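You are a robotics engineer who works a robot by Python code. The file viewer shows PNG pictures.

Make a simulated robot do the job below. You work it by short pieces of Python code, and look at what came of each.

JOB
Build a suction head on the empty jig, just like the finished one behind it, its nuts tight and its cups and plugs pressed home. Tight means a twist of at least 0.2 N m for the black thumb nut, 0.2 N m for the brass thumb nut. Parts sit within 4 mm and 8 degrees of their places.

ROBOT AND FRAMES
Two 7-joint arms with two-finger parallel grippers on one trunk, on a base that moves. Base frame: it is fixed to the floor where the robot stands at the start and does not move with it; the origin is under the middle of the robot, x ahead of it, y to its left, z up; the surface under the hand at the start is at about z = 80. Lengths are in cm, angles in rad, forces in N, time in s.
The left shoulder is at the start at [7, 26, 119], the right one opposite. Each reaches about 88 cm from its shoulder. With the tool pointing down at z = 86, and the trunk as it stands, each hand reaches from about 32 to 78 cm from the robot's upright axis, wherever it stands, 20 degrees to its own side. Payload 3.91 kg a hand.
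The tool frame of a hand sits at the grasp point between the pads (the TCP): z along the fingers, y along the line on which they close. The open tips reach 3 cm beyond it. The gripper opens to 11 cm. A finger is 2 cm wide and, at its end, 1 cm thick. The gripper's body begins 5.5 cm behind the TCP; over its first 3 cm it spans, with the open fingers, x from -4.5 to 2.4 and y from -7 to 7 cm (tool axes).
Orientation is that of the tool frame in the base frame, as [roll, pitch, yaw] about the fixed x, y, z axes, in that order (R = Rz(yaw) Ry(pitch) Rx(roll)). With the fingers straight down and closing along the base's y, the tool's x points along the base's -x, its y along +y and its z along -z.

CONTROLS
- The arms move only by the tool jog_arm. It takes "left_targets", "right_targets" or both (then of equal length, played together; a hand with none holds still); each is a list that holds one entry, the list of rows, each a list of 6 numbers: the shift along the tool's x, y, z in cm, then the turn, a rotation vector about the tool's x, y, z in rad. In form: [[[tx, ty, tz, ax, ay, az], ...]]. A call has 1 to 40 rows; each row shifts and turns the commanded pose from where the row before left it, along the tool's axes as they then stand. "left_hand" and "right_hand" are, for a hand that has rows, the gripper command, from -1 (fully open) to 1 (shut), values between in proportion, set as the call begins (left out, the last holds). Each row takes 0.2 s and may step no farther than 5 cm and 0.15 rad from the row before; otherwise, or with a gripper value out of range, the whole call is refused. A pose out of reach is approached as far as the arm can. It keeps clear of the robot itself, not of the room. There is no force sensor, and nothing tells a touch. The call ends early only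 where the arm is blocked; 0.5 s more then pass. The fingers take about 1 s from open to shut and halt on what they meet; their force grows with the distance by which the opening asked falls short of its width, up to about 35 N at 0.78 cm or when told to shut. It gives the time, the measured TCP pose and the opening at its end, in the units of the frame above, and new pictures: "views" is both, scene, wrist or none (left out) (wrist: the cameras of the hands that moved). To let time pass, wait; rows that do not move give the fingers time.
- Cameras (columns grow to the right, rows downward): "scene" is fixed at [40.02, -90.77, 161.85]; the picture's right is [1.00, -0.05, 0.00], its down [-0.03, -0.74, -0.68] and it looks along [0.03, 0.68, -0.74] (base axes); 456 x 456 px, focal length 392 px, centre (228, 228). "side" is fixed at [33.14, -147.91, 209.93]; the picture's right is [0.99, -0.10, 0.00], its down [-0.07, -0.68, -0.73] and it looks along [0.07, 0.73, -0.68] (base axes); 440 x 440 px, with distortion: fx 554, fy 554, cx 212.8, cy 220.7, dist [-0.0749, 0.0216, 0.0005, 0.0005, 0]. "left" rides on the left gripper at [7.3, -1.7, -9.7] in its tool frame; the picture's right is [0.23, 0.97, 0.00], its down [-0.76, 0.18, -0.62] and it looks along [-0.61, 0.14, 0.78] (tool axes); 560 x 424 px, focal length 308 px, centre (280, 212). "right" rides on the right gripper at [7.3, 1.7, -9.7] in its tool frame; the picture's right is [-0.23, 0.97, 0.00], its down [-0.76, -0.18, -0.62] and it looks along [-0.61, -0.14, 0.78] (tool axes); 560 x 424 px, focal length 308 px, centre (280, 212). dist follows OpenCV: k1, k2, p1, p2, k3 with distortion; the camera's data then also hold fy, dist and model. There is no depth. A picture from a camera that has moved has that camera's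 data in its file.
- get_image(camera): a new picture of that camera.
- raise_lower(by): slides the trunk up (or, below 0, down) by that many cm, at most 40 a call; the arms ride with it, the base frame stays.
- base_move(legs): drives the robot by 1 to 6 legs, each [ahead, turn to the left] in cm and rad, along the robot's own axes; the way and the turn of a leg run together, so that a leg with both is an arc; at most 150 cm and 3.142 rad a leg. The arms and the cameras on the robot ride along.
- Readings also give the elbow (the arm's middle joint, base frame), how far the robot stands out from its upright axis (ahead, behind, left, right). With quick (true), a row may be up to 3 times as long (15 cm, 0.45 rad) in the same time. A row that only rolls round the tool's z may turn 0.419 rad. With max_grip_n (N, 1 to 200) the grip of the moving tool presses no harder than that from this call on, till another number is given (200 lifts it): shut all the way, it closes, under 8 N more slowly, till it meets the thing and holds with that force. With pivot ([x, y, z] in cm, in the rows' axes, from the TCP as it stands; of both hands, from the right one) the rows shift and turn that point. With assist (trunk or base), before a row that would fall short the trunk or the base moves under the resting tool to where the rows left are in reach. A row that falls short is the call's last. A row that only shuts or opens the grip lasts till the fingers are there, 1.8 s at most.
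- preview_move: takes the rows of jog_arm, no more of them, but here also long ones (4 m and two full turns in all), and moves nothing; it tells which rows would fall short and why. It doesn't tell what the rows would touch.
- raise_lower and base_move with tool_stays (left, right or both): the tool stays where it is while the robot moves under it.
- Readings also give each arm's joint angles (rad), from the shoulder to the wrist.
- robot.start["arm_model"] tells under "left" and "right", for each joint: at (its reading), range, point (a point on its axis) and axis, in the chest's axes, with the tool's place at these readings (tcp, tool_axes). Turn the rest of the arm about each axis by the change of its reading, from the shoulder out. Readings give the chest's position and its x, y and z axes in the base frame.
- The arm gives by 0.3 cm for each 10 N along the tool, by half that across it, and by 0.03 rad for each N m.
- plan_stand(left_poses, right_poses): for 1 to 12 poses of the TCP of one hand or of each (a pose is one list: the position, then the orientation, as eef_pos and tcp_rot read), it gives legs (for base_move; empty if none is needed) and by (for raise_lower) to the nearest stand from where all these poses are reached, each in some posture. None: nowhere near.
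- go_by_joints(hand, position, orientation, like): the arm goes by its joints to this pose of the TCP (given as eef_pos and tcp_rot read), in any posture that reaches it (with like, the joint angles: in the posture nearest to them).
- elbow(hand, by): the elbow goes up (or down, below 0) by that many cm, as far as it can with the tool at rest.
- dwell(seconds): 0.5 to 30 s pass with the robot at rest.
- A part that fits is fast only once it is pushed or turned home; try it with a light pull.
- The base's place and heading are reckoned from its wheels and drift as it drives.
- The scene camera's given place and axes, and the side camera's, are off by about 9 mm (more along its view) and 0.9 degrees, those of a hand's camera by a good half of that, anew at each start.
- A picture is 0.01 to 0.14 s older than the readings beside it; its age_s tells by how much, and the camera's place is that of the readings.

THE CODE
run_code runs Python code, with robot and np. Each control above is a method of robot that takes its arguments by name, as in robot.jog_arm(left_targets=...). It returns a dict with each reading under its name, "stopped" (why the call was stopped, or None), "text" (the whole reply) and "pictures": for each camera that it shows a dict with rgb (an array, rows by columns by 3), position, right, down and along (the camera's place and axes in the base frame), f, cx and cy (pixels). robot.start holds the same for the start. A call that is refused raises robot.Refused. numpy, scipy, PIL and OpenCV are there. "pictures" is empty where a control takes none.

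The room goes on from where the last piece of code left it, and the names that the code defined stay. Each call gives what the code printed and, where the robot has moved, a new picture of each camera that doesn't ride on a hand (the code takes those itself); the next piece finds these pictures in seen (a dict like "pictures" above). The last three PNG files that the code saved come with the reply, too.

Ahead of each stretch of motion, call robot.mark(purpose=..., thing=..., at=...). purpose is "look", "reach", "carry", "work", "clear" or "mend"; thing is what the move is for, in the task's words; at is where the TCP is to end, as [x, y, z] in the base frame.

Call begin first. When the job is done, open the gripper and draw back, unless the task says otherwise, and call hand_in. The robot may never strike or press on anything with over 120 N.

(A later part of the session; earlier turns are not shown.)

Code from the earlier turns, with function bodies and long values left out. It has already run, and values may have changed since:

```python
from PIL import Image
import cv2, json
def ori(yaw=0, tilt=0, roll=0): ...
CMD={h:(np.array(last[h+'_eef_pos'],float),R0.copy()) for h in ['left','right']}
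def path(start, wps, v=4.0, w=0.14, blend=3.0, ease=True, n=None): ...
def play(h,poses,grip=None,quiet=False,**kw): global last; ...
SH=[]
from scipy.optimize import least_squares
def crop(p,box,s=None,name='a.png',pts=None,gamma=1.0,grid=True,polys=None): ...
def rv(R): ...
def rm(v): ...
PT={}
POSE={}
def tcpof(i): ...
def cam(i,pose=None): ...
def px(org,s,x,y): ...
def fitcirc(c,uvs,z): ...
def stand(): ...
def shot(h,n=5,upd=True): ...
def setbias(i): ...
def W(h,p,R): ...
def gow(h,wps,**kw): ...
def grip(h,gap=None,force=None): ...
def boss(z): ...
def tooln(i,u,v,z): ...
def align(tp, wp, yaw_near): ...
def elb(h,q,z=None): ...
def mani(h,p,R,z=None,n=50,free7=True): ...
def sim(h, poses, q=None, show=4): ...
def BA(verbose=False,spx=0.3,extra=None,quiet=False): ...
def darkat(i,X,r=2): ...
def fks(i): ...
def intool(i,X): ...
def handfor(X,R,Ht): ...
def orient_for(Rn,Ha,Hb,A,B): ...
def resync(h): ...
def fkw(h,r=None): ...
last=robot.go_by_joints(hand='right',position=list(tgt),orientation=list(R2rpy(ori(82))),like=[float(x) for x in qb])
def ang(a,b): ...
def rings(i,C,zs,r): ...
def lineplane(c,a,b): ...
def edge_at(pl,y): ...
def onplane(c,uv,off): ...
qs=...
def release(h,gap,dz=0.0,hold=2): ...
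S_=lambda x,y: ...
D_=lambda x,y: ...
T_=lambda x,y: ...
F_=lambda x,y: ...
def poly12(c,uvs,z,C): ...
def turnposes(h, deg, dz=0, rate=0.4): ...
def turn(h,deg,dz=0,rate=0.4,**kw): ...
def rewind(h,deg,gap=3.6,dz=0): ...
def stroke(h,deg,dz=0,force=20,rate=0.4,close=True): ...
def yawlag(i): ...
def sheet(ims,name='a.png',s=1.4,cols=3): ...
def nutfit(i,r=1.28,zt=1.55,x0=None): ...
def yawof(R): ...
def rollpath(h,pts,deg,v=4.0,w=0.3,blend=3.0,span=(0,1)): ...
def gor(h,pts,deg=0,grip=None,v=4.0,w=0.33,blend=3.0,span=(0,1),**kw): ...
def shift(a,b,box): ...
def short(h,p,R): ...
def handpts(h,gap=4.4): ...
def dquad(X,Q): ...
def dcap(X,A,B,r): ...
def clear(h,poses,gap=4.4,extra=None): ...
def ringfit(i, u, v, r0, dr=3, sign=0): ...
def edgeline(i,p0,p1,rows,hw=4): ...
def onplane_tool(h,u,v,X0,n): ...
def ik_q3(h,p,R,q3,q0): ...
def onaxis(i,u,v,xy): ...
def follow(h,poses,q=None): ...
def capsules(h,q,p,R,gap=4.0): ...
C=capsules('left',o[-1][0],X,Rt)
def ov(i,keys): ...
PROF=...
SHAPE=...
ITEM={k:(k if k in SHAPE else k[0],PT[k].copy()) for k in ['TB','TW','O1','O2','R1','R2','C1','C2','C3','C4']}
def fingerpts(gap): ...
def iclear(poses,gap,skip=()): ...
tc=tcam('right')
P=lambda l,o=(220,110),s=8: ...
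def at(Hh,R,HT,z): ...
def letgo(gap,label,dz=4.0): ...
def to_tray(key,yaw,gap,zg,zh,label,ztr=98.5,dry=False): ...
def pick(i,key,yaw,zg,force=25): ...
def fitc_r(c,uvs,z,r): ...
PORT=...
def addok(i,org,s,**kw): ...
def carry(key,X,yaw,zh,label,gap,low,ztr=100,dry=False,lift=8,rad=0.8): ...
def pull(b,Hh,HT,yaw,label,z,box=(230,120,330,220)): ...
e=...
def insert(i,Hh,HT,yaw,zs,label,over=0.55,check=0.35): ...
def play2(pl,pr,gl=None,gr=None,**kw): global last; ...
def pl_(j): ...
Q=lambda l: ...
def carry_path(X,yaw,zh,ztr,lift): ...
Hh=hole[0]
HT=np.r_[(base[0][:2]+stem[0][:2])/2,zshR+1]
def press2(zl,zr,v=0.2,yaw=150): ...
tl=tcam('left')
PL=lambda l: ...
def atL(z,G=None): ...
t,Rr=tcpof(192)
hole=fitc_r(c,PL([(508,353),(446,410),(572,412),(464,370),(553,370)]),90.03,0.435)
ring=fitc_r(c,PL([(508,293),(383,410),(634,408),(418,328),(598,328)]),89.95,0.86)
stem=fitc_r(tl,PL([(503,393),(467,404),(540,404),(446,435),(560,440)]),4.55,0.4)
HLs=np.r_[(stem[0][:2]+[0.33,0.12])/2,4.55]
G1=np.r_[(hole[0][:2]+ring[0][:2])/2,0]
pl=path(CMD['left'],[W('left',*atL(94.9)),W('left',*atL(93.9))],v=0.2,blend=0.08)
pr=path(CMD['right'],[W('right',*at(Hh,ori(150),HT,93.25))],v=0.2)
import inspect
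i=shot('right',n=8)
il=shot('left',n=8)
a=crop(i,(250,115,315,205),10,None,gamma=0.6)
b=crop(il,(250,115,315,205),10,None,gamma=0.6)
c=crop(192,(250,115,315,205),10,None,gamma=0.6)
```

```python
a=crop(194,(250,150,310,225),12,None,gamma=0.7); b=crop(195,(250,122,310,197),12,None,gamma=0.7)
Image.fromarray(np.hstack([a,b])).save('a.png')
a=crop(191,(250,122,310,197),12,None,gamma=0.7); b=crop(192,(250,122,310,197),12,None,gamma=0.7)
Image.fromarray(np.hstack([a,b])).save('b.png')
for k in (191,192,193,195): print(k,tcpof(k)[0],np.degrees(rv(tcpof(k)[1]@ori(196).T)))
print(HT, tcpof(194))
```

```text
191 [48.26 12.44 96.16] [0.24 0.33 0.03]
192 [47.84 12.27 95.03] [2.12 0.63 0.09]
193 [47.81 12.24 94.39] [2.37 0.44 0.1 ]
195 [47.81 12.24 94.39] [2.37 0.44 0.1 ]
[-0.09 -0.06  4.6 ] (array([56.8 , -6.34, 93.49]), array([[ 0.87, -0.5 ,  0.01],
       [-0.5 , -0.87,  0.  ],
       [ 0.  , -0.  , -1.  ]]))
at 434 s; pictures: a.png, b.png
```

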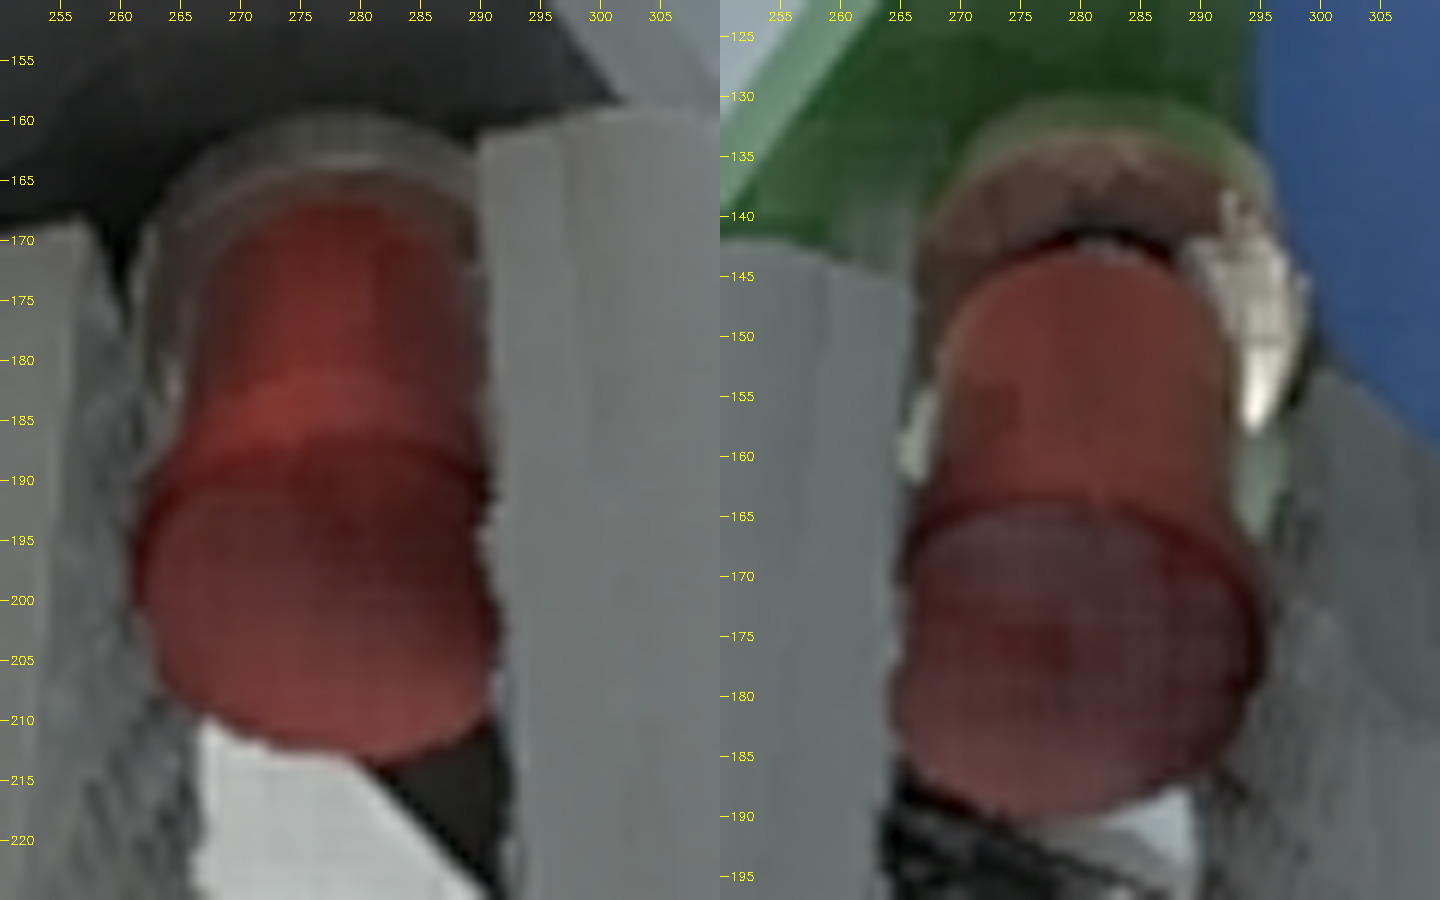

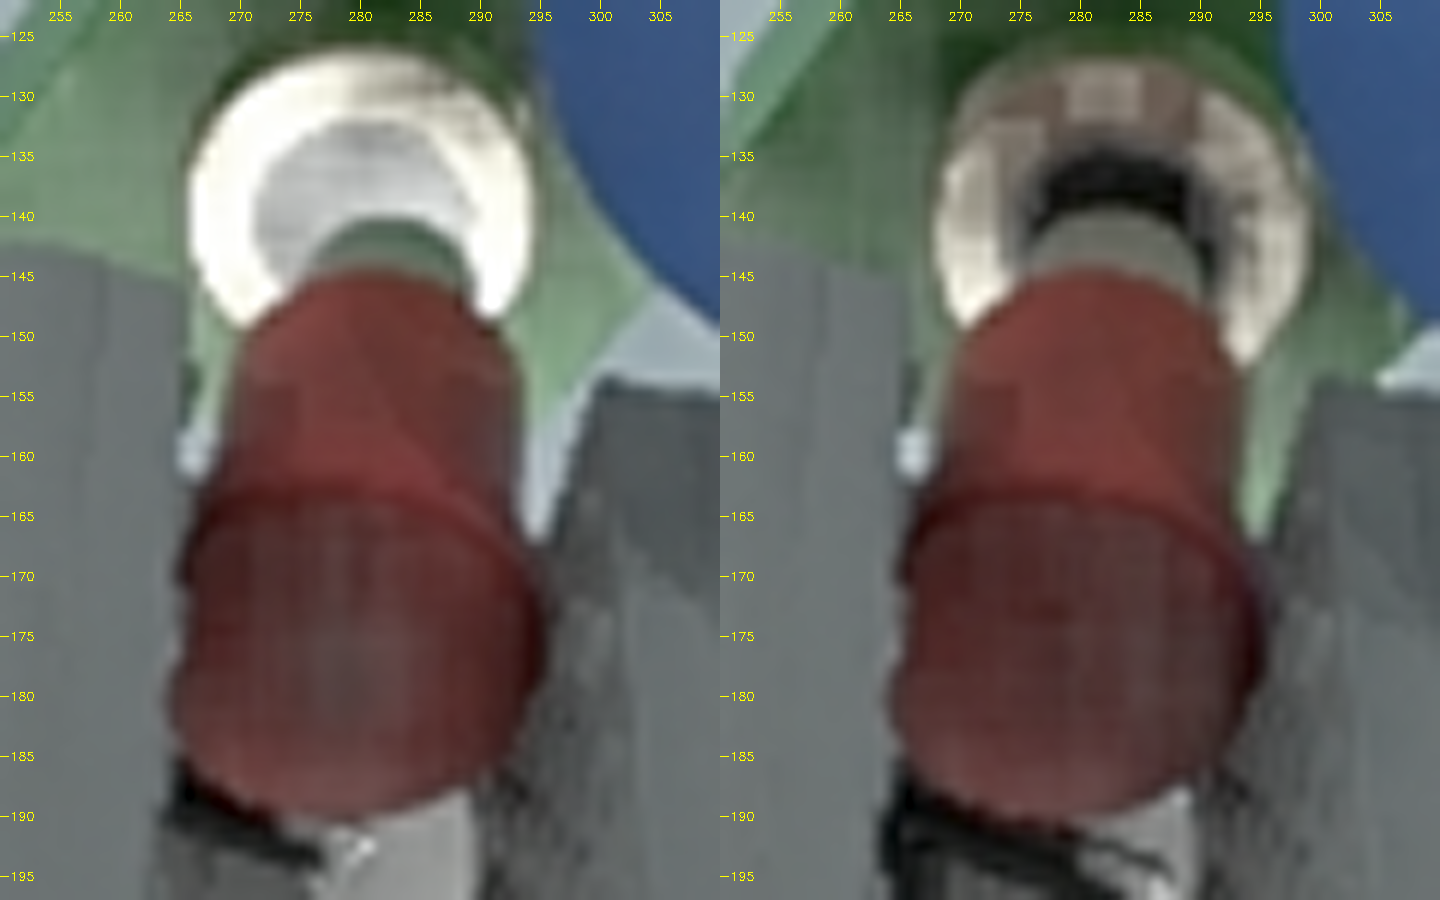

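```python
def pp(org,s,l,dx=0): return np.array([px(org,s,x-dx,y) for x,y in l])
# right, R1 latched
shR=pp((250,150),12,[(215,262),(250,228),(290,208),(335,203),(375,208),(415,228),(445,255)])
hdR=pp((250,150),12,[(140,545),(165,495),(210,465),(280,443),(350,435),(420,442),(470,465),(135,590),(150,660),(190,712),(250,745),(320,760),(390,763),(450,742)])
rgR=pp((250,150),12,[(175,240),(215,200),(270,172),(335,163),(400,170),(460,195)])
# left 195
shL=pp((250,122),12,[(950,335),(985,288),(1030,258),(1085,248),(1135,255),(1180,278),(1215,315)],720)
hdL=pp((250,122),12,[(925,530),(980,502),(1050,495),(1130,502),(1195,532),(1245,585),(1266,645),(1252,715),(1200,775),(1130,808),(1050,820),(980,805),(925,768),(895,705)],720)
rgL=pp((250,122),12,[(935,215),(975,170),(1035,138),(1100,128),(1165,140),(1225,172),(1275,228)],720)
def ray(c,uv):
    d=c['along']+c['right']*(uv[0]-c['cx'])/c['f']+c['down']*(uv[1]-c['cy'])/c['f']; return d
def circres(c,uvs,C,n,r):
    out=[]
    for uv in uvs:
        d=ray(c,uv); t=((C-c['position'])@n)/(d@n); X=c['position']+t*d; out.append(np.linalg.norm(X-C)-r)
    return np.array(out)
cR=cam(194); cL=cam(195)
up=np.array([0,0,1.])
def fR(x):
    C=np.array([x[0],x[1],90.03])
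    return np.r_[circres(cR,rgR,C,up,x[2]),circres(cR,shR,C+[0,0,0.03],up,x[3]),circres(cR,hdR,C+[0,0,x[5]],up,x[4]),(x[3]-0.6)*1]
s=least_squares(fR,[56.8,-6.3,0.8,0.6,0.75,1.7]); print(s.x.round(3),np.abs(s.fun).max()); rr,rs_,rh,Lh=s.x[2:]
def fitL(c,rg,sh,hd,zr=90.03):
    def f(x):
        C=np.array([x[0],x[1],zr]); n=np.array([x[3],x[4],1.]); n/=np.linalg.norm(n)
        return np.r_[circres(c,rg,C,up,rr),circres(c,sh,C+n*(x[2]+0.03),n,rs_),circres(c,hd,C+n*(x[2]+Lh),n,rh)]
    s=least_squares(f,[48.3,12.4,0.5,0,0]); return s
s=fitL(cL,rgL,shL,hdL); print(s.x.round(3),np.abs(s.fun).max(), np.degrees(s.x[3:]))
n=np.array([s.x[3],s.x[4],1]);n/=np.linalg.norm(n); Hd=np.array([s.x[0],s.x[1],90.03])+n*(s.x[2]+Lh); print('head',Hd,'in tool',intool(195,Hd))
for k in (189,191,192,193):
    print(k,SH[k]['cmd'][0],tcpof(k)[0]-SH[k]['cmd'][0], k in POSE)
```

```text
[56.84 -6.35  0.79  0.6   0.78  1.98] 0.028921102279733102
[48.17 12.46  0.48 -0.1  -0.04] 0.08604154755088889 [-5.97 -2.31]
head [47.91 12.36 92.48] in tool [ 0.12 -0.    1.91]
189 [48.15 12.6  93.78] [ 0.19 -0.14  0.41] False
191 [48.15 12.5  95.63] [ 0.12 -0.06  0.53] False
192 [47.77 12.25 94.47] [0.07 0.02 0.56] False
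193 [47.8  12.21 93.34] [0.01 0.03 1.05] False
at 434 s; pictures: none, as the robot has not moved
```

```python
G1=np.array([48.19+0.26,12.37+0.08,0])
robot.mark(purpose='mend',thing='set the red plug upright in its port',at=[48.1,12.3,94.3])
gow('left',[atL(94.28)],v=0.25)
i=shot('left',n=8)
a=crop(195,(250,122,310,197),12,None,gamma=0.7); b=crop(i,(250,122,310,197),12,None,gamma=0.7)
Image.fromarray(np.hstack([a,b])).save('a.png')
```

```text
left pos [47.94 12.25 94.26] err [-0.12 -0.04  0.54] rot err(deg) [-0.06  0.37  0.43] gap 1.44 q [ 1.47  0.11 -1.99  1.92 -1.23 -0.21  0.39] t 435.1 chestz 134.89
shot 196 left est [47.96 12.25 94.26] est-cmd [-0.1  -0.03  0.54] [-0.05  0.37  0.43] est-fk [ 0.05  0.01 -0.19] [ 0.12 -0.06  0.05]
at 435 s; pictures: scene, side, a.png
```

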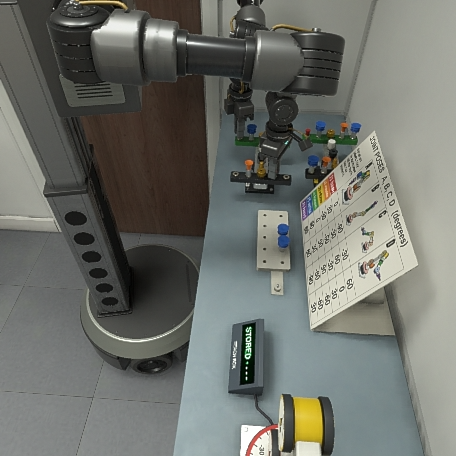

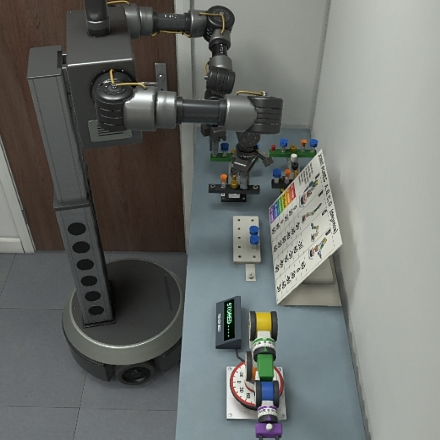

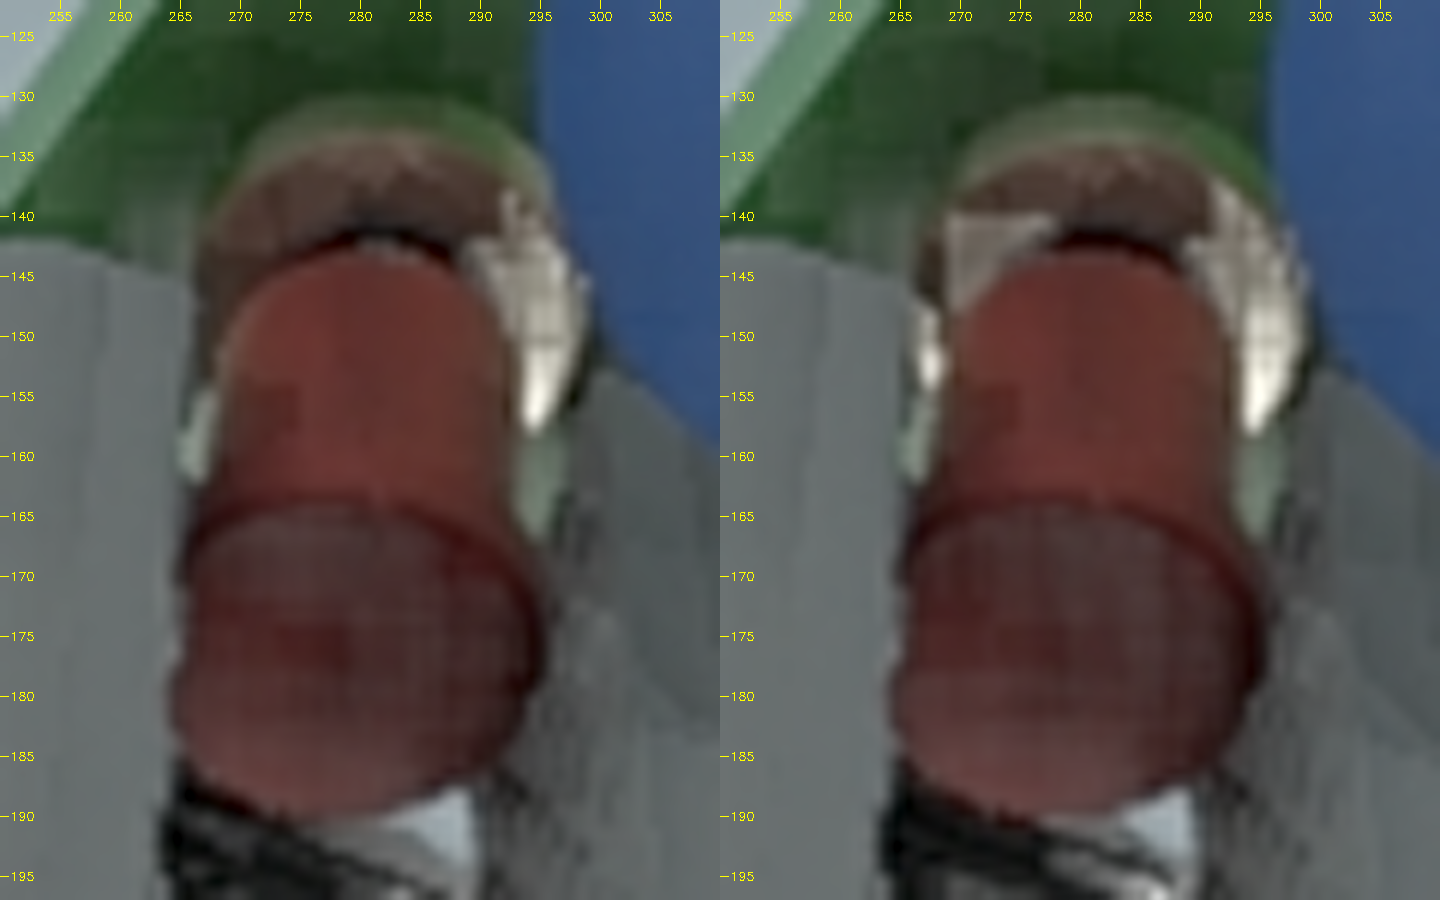

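```python
HH=np.array([0.12,0,1.91]); RL4=rm(np.radians([0,5.0,0]))@ori(196)
G1=np.array([48.19,12.42,0])
def atL(z,G=None):   # z = height of the plug's head
    G=G1 if G is None else G
    return (np.array([G[0],G[1],z])-RL4@HH,RL4)
print(atL(92.35)[0], tcpof(196)[0]+tcpof(196)[1]@HH)
iclear([atL(z) for z in (92.4,92.0,91.6)],1.44,skip=('R2',))
ps=path(CMD['left'],[W('left',*atL(92.35))],v=0.4,w=0.04)
qs=follow('left',ps); print([elb('left',q)[3].round(1) for q in (qs if isinstance(qs,list) else [qs])][-1])
```

```text
[48.24 12.39 94.26] [48.05 12.36 92.35]
items {'C3': (0.78, 2), 'bGP1': (0.35, 2), 'bGP2': (0.86, 2)}
Traceback (most recent call last):
  File "code221", line 9, in <module>
    qs=follow('left',ps); print([elb('left',q)[3].round(1) for q in (qs if isinstance(qs,list) else [qs])][-1])
                                 ~~~^^^^^^^^^^
  File "code36", line 4, in elb
    _,_,_,Pt=fkj(h,q); return Pt@Rz(6.29).T+[9.72,0.58,z or last['chest position'][2]]
             ~~~^^^^^
  File "code7", line 10, in fkj
    m=KM[h];R=I3;t=np.zeros(3);A=np.zeros((7,3));Pt=np.zeros((7,3));d=q-m['at'];s=np.sin(d);c=1-np.cos(d)
                                                                      ~^~~~~~~~
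ValueError: setting an array element with a sequence. The requested array has an inhomogeneous shape after 1 dimensions. The detected shape was (2,) + inhomogeneous part.
at 435 s; pictures: none, as the robot has not moved
```

```python
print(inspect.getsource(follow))
r=follow('left',ps); print(type(r),len(r)); print(r)
```

```text
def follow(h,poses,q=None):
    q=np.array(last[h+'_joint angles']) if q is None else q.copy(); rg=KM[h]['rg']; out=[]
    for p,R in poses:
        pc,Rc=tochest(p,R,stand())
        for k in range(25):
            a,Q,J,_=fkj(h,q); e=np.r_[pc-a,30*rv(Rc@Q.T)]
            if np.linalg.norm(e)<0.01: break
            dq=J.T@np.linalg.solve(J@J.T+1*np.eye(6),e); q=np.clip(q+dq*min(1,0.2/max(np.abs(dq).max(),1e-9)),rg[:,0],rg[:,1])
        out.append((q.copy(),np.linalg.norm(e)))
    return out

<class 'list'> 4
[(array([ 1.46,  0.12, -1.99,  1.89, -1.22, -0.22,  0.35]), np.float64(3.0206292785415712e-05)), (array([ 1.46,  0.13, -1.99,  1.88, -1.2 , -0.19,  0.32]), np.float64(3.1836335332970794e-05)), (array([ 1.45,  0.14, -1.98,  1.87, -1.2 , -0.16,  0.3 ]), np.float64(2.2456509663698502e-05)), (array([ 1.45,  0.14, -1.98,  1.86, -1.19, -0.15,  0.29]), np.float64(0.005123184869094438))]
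at 435 s; pictures: none, as the robot has not moved
```

```python
print(elb('left',r[0][0])[3].round(1),elb('left',r[-1][0])[3].round(1), last['left_elbow'] if 'left_elbow' in last else [k for k in last if 'elbow' in k])
robot.mark(purpose='mend',thing='set the red plug upright in its port',at=[48.2,12.4,94.3])
play('left',ps)
i=shot('left',n=8)
a=crop(196,(250,122,310,197),12,None,gamma=0.7); b=crop(i,(250,122,310,197),12,None,gamma=0.7)
Image.fromarray(np.hstack([a,b])).save('a.png')
```

```text
[ 50.9  32.9 129.4] [ 50.7  34.  129.2] [51.15, 32.82, 129.8]
left pos [48.16 12.33 94.38] err [-0.01 -0.04  0.68] rot err(deg) [ 0.19 -0.15  0.37] gap 1.44 q [ 1.47  0.14 -1.97  1.87 -1.2  -0.14  0.31] t 436.1 chestz 134.87
shot 197 left est [48.18 12.4  94.33] est-cmd [0.02 0.03 0.63] [ 0.24 -0.14  0.34] est-fk [-0.01  0.   -0.06] [-0.02  0.06 -0.  ]
at 436 s; pictures: scene, side, a.png
```

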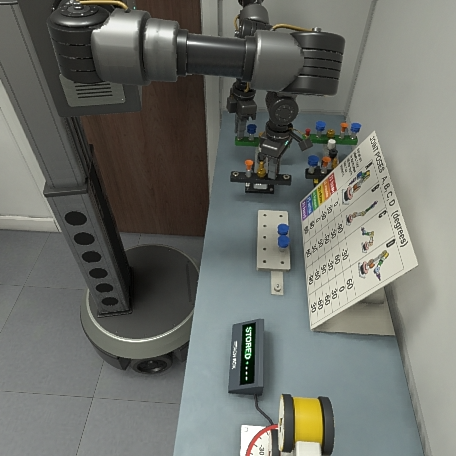

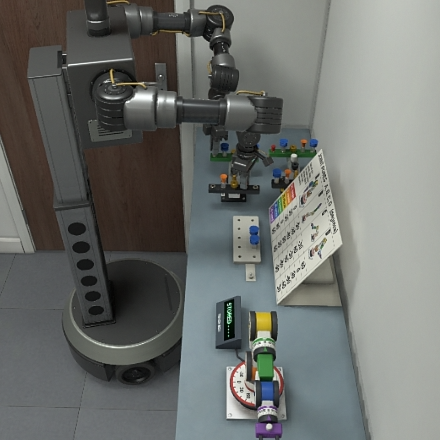

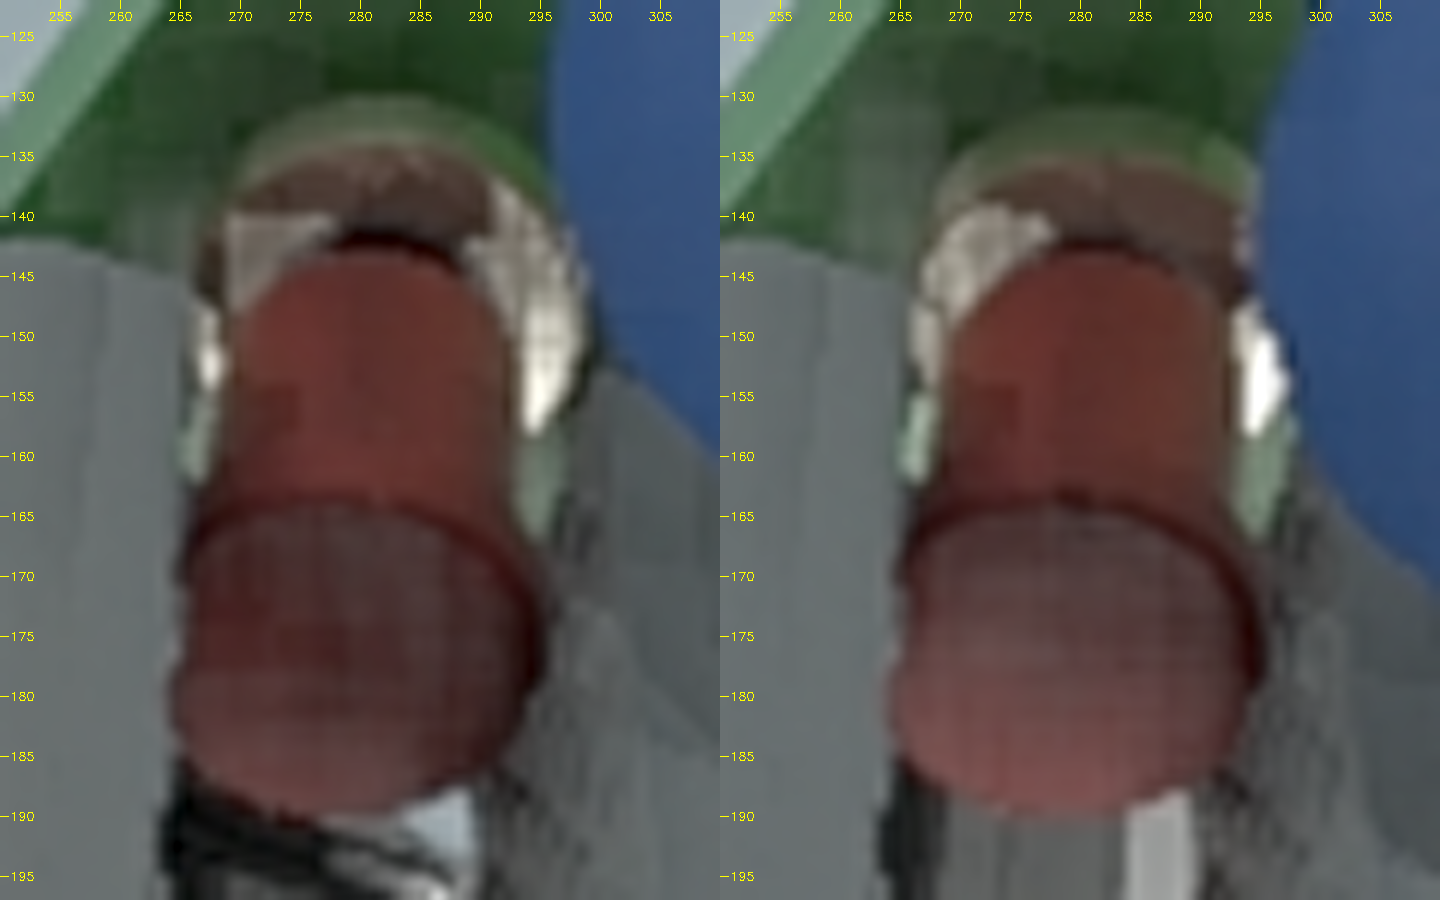

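```python
robot.mark(purpose='work',thing='press the red plug home',at=[48.2,12.4,93.9])
il,ir=press2(91.6,92.9,v=0.2)
a=crop(197,(250,122,310,197),12,None,gamma=0.7); b=crop(il,(250,122,310,197),12,None,gamma=0.7)
Image.fromarray(np.hstack([a,b])).save('a.png')
crop(il,(0,0,560,424),2,'b.png')
```

```text
left pos [48.25 12.41 93.92] err [0.08 0.04 0.97] rot err(deg) [ 0.3  -0.3   0.42] gap 1.44 q [ 1.46  0.14 -1.97  1.86 -1.2  -0.14  0.3 ] t 437.4 chestz 134.87
right pos [56.72 -6.33 93.42] err [ 0.06 -0.15  0.63] rot err(deg) [-0.12 -0.37  0.12] gap 1.45 q [ 1.53  0.24 -2.08  1.77 -1.06 -0.14  0.56] t 437.4 chestz 134.87
shot 198 left est [48.25 12.38 93.93] est-cmd [0.08 0.01 0.97] [ 0.31 -0.27  0.43] est-fk [ 0.05 -0.01  0.02] [-0.01 -0.16  0.08]
shot 199 right est [56.79 -6.36 93.45] est-cmd [ 0.13 -0.17  0.66] [-0.17 -0.38  0.13] est-fk [-0.06 -0.07  0.02] [-0.09 -0.13 -0.04]
b.png origin 0 0 scale 2
at 437 s; pictures: scene, side, a.png, b.png
```

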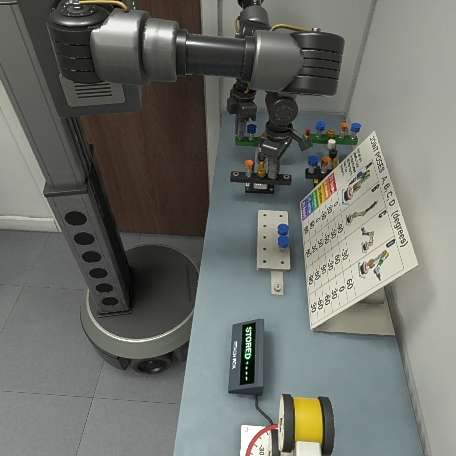

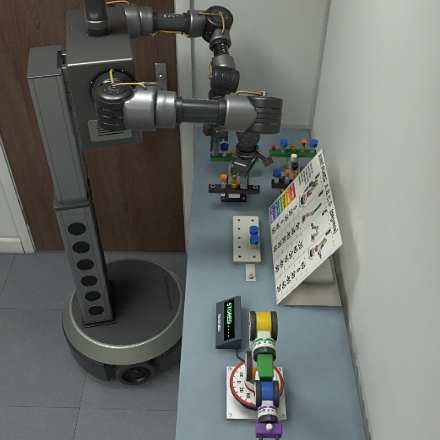

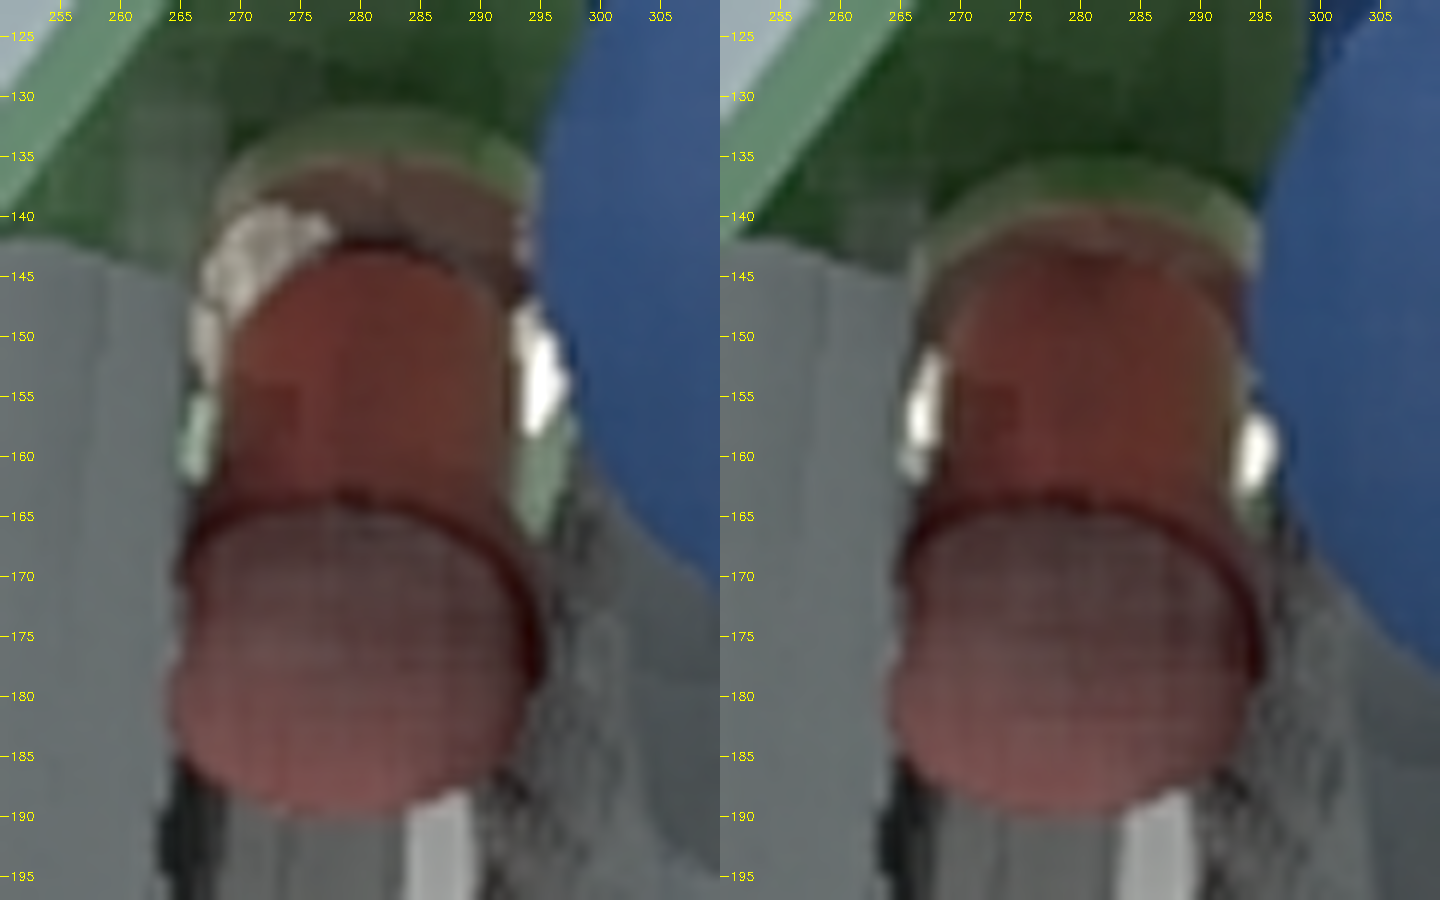

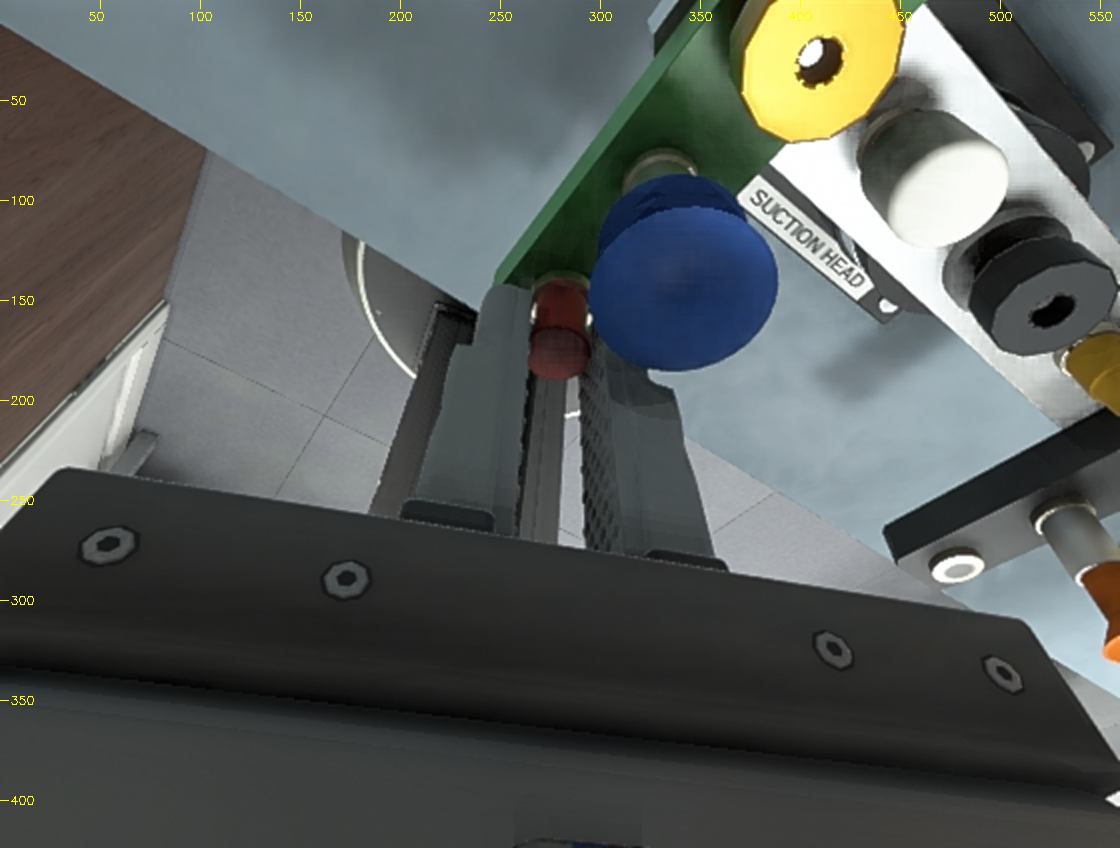

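```python
robot.mark(purpose='work',thing='press the red plug home',at=[48.2,12.4,93.9])
il,ir=press2(91.28,92.8,v=0.25)
robot.mark(purpose='work',thing='light pull on the red plug',at=[48.2,12.4,94.2])
il2,ir2=press2(92.35,93.35,v=0.45)
a=crop(il,(250,122,310,197),12,None,gamma=0.7); b=crop(il2,(250,122,310,197),12,None,gamma=0.7)
Image.fromarray(np.hstack([a,b])).save('a.png')
```

```text
left pos [48.24 12.41 93.88] err [0.07 0.04 1.25] rot err(deg) [ 0.24 -0.31  0.43] gap 1.44 q [ 1.45  0.14 -1.97  1.86 -1.2  -0.15  0.29] t 438.1 chestz 134.89
right pos [56.71 -6.32 93.44] err [ 0.05 -0.14  0.75] rot err(deg) [-0.1  -0.45  0.12] gap 1.45 q [ 1.52  0.24 -2.08  1.77 -1.06 -0.15  0.56] t 438.1 chestz 134.89
shot 200 left est [48.24 12.38 93.89] est-cmd [0.07 0.02 1.26] [ 0.25 -0.3   0.43] est-fk [ 0.02 -0.03  0.04] [ 0.04 -0.17  0.06]
shot 201 right est [56.77 -6.31 93.48] est-cmd [ 0.11 -0.13  0.79] [-0.11 -0.46  0.12] est-fk [-0.03 -0.02  0.11] [-0.02 -0.21 -0.05]
left pos [48.32 12.36 94.11] err [ 0.15 -0.01  0.41] rot err(deg) [-0.   -0.09  0.27] gap 1.44 q [ 1.46  0.15 -1.97  1.87 -1.2  -0.14  0.3 ] t 439.6 chestz 134.81
right pos [56.84 -6.45 93.29] err [ 0.18 -0.27  0.05] rot err(deg) [-0.17 -0.01  0.12] gap 1.45 q [ 1.52  0.24 -2.08  1.77 -1.06 -0.14  0.57] t 439.6 chestz 134.81
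shot 202 left est [48.28 12.34 94.12] est-cmd [ 0.12 -0.02  0.41] [ 0.03 -0.07  0.3 ] est-fk [ 0.07  0.01 -0.1 ] [ 0.    0.11 -0.06]
shot 203 right est [56.92 -6.45 93.32] est-cmd [ 0.26 -0.27  0.08] [-0.2  -0.02  0.07] est-fk [ 0.26 -0.09  0.02] [ 0.05 -0.05 -0.12]
at 440 s; pictures: scene, side, a.png
```

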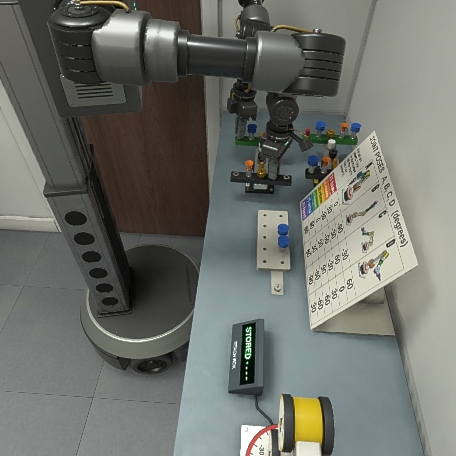

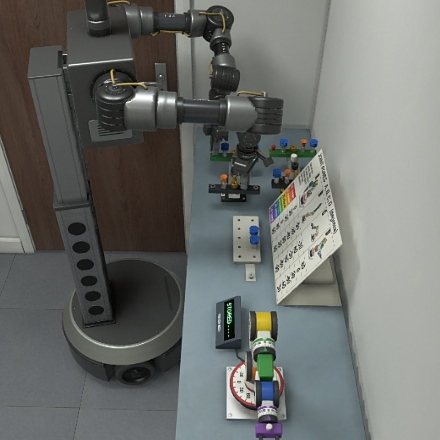

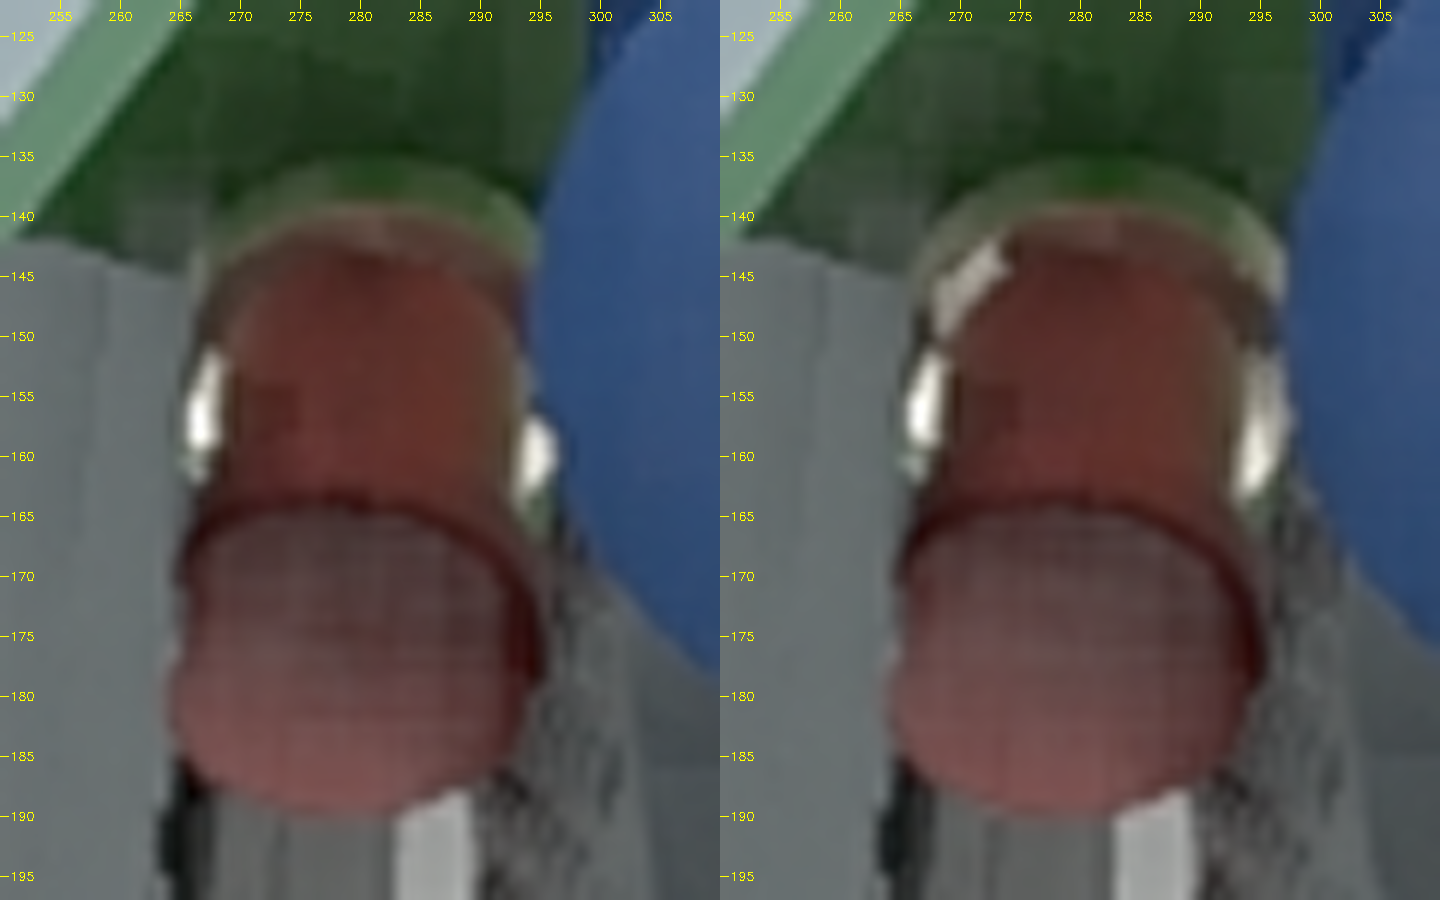

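```python
ITEM['R1']=('R',np.array([56.8,-6.33,91.8])); ITEM['R2']=('R',np.array([48.25,12.42,91.8]))
p,R=tcpof(201)
for g in (2.4,3.0,4.0):
    print(g); iclear([(p+[0,0,dz],R) for dz in (0,0.5,1,2,3,4,5)],g,skip=('R1',))
sv=CMD['right']; CMD['right']=(sv[0]+[0,0,4.5],sv[1])
to_tray('C2',97,4.0,86.45,90.3,'blue cup',ztr=100,dry=True)
CMD['right']=sv
print(PT['C2'],PT['C1'])
```

```text
2.4
items {'NB': (1.2, 0), 'bKP3': (0.41, 0), 'bKP4': (0.53, 0), 'bK': (0.63, 0)}
3.0
items {'NB': (1.2, 0), 'bKP3': (0.41, 0), 'bKP4': (0.54, 0), 'bK': (0.63, 0)}
4.0
items {'NB': (1.26, 2), 'bKP3': (0.41, 0), 'bKP4': (0.61, 0), 'bK': (0.68, 0)}
{'sign': (5.6, 11, [1.0, -3.0, 3.0])}
items {}
0 [56.74 -7.1  98.78] q [ 1.63  0.28 -2.04  1.88 -1.12 -0.08  0.63] elbow [ 57.28 -28.29 135.7 ] m 0.35 j5 e 0.00
11 [ 57.88 -22.01  90.15] q [ 1.45  0.63 -2.09  1.82 -1.01 -0.23  1.13] elbow [ 53.2  -41.16 129.43] m 0.46 j5 e 0.00
elbow y range -41.33499156128938 -28.289885461503296
descent:
items {'C2': (0.42, 9)}
{'sign': (3.6, 9, [1.0, -3.0, 3.0])}
[ 58.02 -22.21  85.41] [ 57.58 -26.37  85.4 ]
at 440 s; pictures: none, as the robot has not moved
```

```python
robot.mark(purpose='work',thing='steady the green bar by its red plug',at=[48.2,12.4,94.0])
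gow('left',[atL(92.05)],v=0.5)
letgo(4.0,'red plug',dz=4.5)
i=to_tray('C2',97,4.0,86.45,90.3,'blue cup',ztr=100)
il=shot('left'); crop(il,(0,0,560,424),2,'b.png')
```

```text
left pos [48.23 12.36 93.97] err [ 0.06 -0.01  0.57] rot err(deg) [ 0.05 -0.07  0.26] gap 1.44 q [ 1.47  0.14 -1.99  1.87 -1.19 -0.14  0.3 ] t 440.5 chestz 134.73
shot 204 right est [56.78 -6.41 97.76] est-cmd [ 0.12 -0.23  0.03] [-0.2  -0.2   0.11] est-fk [ 0.09 -0.07 -0.03] [-0.02 -0.02  0.03]
{'sign': (5.6, 11, [1.0, -3.0, 3.0])}
items {}
0 [56.74 -7.1  98.78] q [ 1.63  0.29 -2.03  1.88 -1.13 -0.08  0.63] elbow [ 57.28 -28.37 135.53] m 0.34 j5 e 0.00
11 [ 57.88 -22.01  90.15] q [ 1.45  0.64 -2.09  1.82 -1.02 -0.23  1.13] elbow [ 53.15 -41.25 129.28] m 0.45 j5 e 0.00
elbow y range -41.41840631148244 -28.372415037201943
descent:
items {'C2': (0.42, 9)}
{'sign': (3.6, 9, [1.0, -3.0, 3.0])}
right pos [ 58.04 -22.24  90.36] err [ 0.16 -0.23  0.21] rot err(deg) [-0.38 -0.2   0.21] gap 4.04 q [ 1.42  0.64 -2.08  1.79 -1.01 -0.25  1.1 ] t 445.1 chestz 136.05
shot 205 right est [ 58.05 -22.2   90.32] est-cmd [ 0.18 -0.2   0.17] [-0.34 -0.18  0.18] est-fk [ 0.07  0.04 -0.02] [ 0.01  0.08 -0.01]
a.png origin 150 40 scale 4
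shot 206 left est [48.3  12.36 93.98] est-cmd [ 0.13 -0.01  0.58] [ 0.1  -0.03  0.31] est-fk [ 0.18 -0.1  -0.  ] [-0.14 -0.03 -0.14]
b.png origin 0 0 scale 2
at 445 s; pictures: scene, side, a.png, b.png
```

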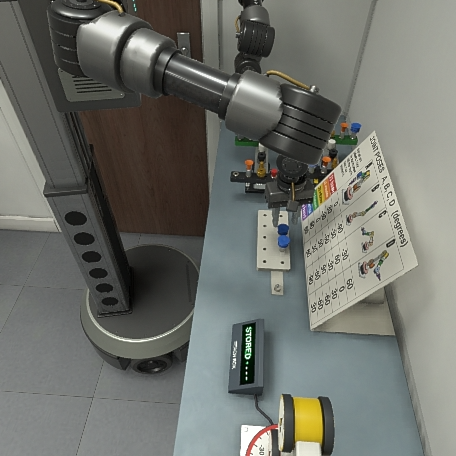

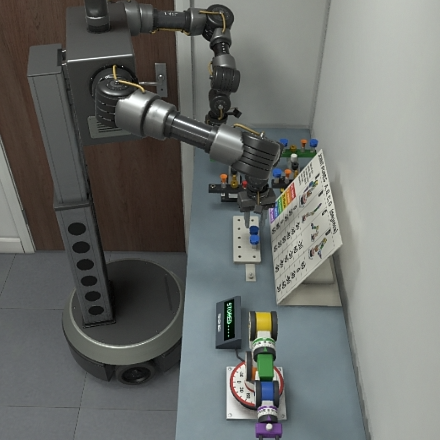

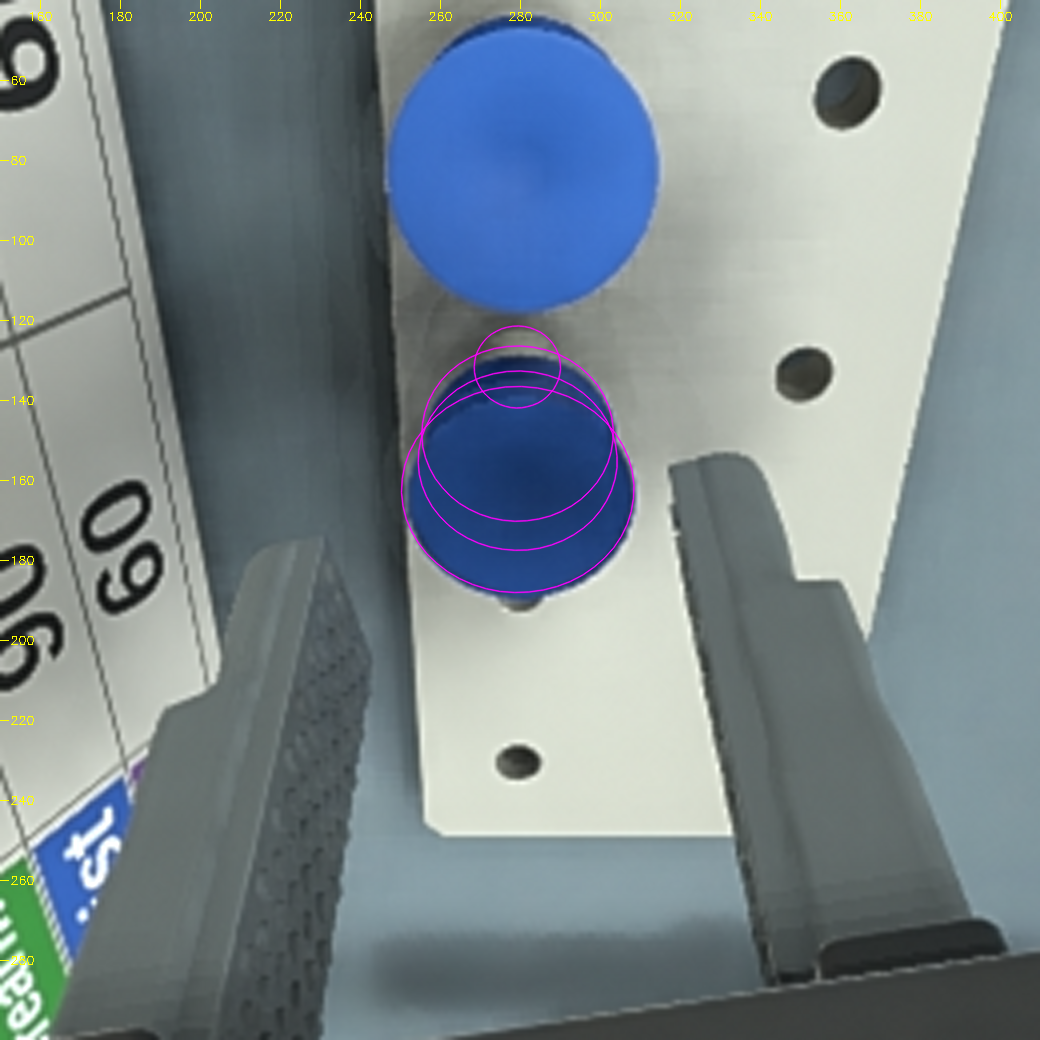

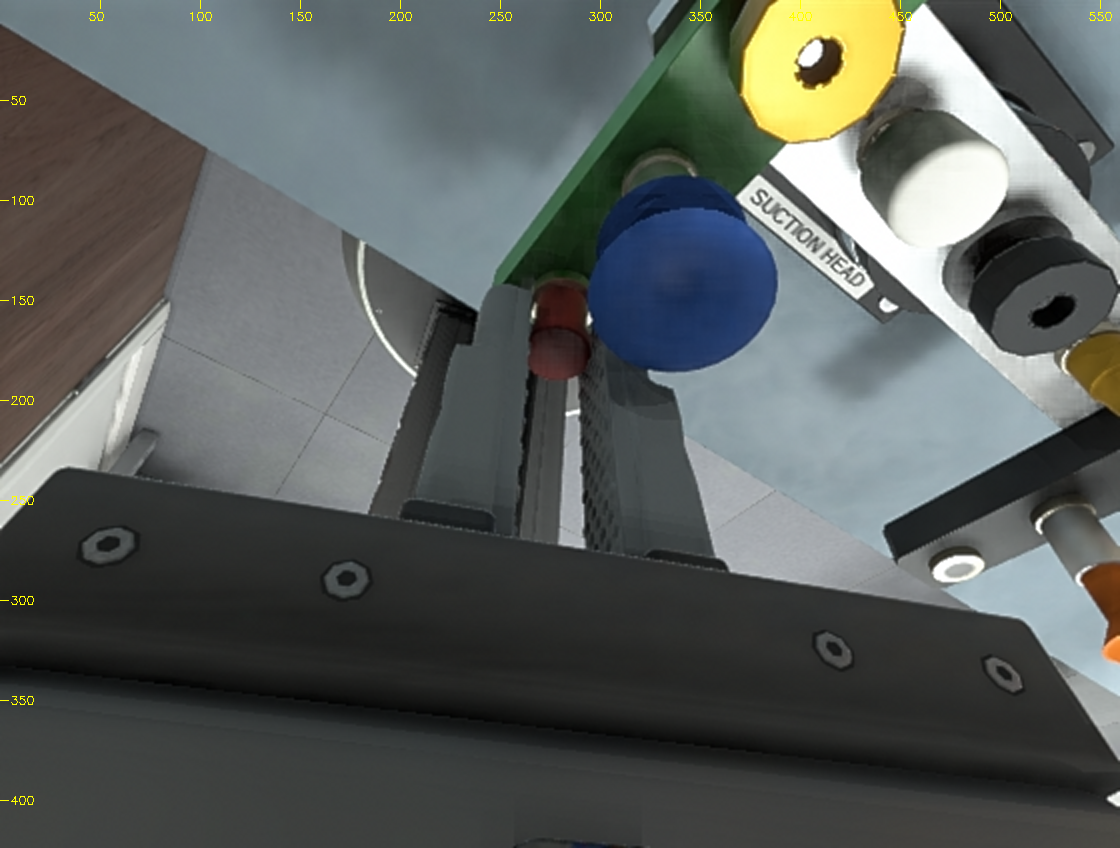

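```python
u=[px((150,40),4,*a) for a in [(407,495),(635,492),(520,598),(440,568),(600,566),(428,432),(613,430)]]
C,r,e=fitcirc(cam(205),u,85.41); print(C,r,e)
u1=[px((150,40),4,*a) for a in [(388,170),(660,170),(522,26),(522,313),(425,68),(620,68),(425,270),(620,270)]]
print(fitcirc(cam(205),u1,85.41))
PT['C2']=np.array([C[0],C[1],85.41])
j,H=pick(205,'C2',97,86.45)
```

```text
Traceback (most recent call last):
  File "code228", line 2, in <module>
    C,r,e=fitcirc(cam(205),u,85.41); print(C,r,e)
          ~~~~~~~^^^^^^^^^^^^^^^^^^
  File "code18", line 7, in fitcirc
    X=np.array([onz(c,u,v,z)[:2] for u,v in uvs]); A=np.c_[2*X,np.ones(len(X))]; s=np.linalg.lstsq(A,(X**2).sum(1),rcond=None)[0]
                ~~~^^^^^^^^^
  File "code3", line 12, in onz
    o,d=ray(p,u,v); return o+d*(z-o[2])/d[2]
        ~~~^^^^^^^
TypeError: ray() takes 2 positional arguments but 3 were given
at 445 s; pictures: none, as the robot has not moved
```

```python
import linecache
def ray(p,u,v):
    x=(u-p['cx'])/p['f']; y=(v-p['cy'])/p.get('fy',p['f'])
    if 'dist' in p:
        K=np.array([[p['f'],0,p['cx']],[0,p['fy'],p['cy']],[0,0,1]])
        x,y=cv2.undistortPoints(np.array([[[u,v]]],float),K,np.array(p['dist']))[0,0]
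    d=np.array(p['along'])+x*np.array(p['right'])+y*np.array(p['down'])
    return np.array(p['position'],float),d/np.linalg.norm(d)
def circres(c,uvs,C,n,r):
    out=[]
    for uv in uvs:
        o,d=ray(c,*uv); X=o+d*((C-o)@n)/(d@n); out.append(np.linalg.norm(X-C)-r)
    return np.array(out)
u=[px((150,40),4,*a) for a in [(407,495),(635,492),(520,598),(440,568),(600,566),(428,432),(613,430)]]
C,r,e=fitcirc(cam(205),u,85.41); print(C,r,e)
u1=[px((150,40),4,*a) for a in [(388,170),(660,170),(522,26),(522,313),(425,68),(620,68),(425,270),(620,270)]]
print(fitcirc(cam(205),u1,85.41))
assert np.linalg.norm(C-PT['C2'])<0.25
PT['C2']=np.array([C[0],C[1],85.41])
j,H=pick(205,'C2',97,86.45)
```

```text
[ 57.98 -22.12  85.41] 1.566567068109145 0.030007917112414573
(array([ 57.53, -26.27,  85.41]), np.float64(1.5700433059479497), np.float64(0.019409971396713077))
right pos [ 57.99 -22.14  86.44] err [ 0.19 -0.22  0.16] rot err(deg) [-0.09 -0.36  0.39] gap 4.04 q [ 1.33  0.61 -2.08  1.69 -0.94 -0.27  1.03] t 446.4 chestz 136.05
right pos [ 57.97 -22.13  86.33] err [ 0.17 -0.21  0.05] rot err(deg) [-0.08  0.    0.39] gap 2.9 q [ 1.33  0.61 -2.08  1.69 -0.94 -0.26  1.03] t 447.4 chestz 136.05
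shot 207 right est [ 57.99 -22.15  86.42] est-cmd [ 0.18 -0.23  0.14] [-0.1   0.07  0.37] est-fk [ 0.04 -0.04 -0.07] [ 0.05  0.04 -0.06]
top in tool [-0.03 -0.    1.01]
g.png origin 220 110 scale 8
at 447 s; pictures: scene, side, g.png
```

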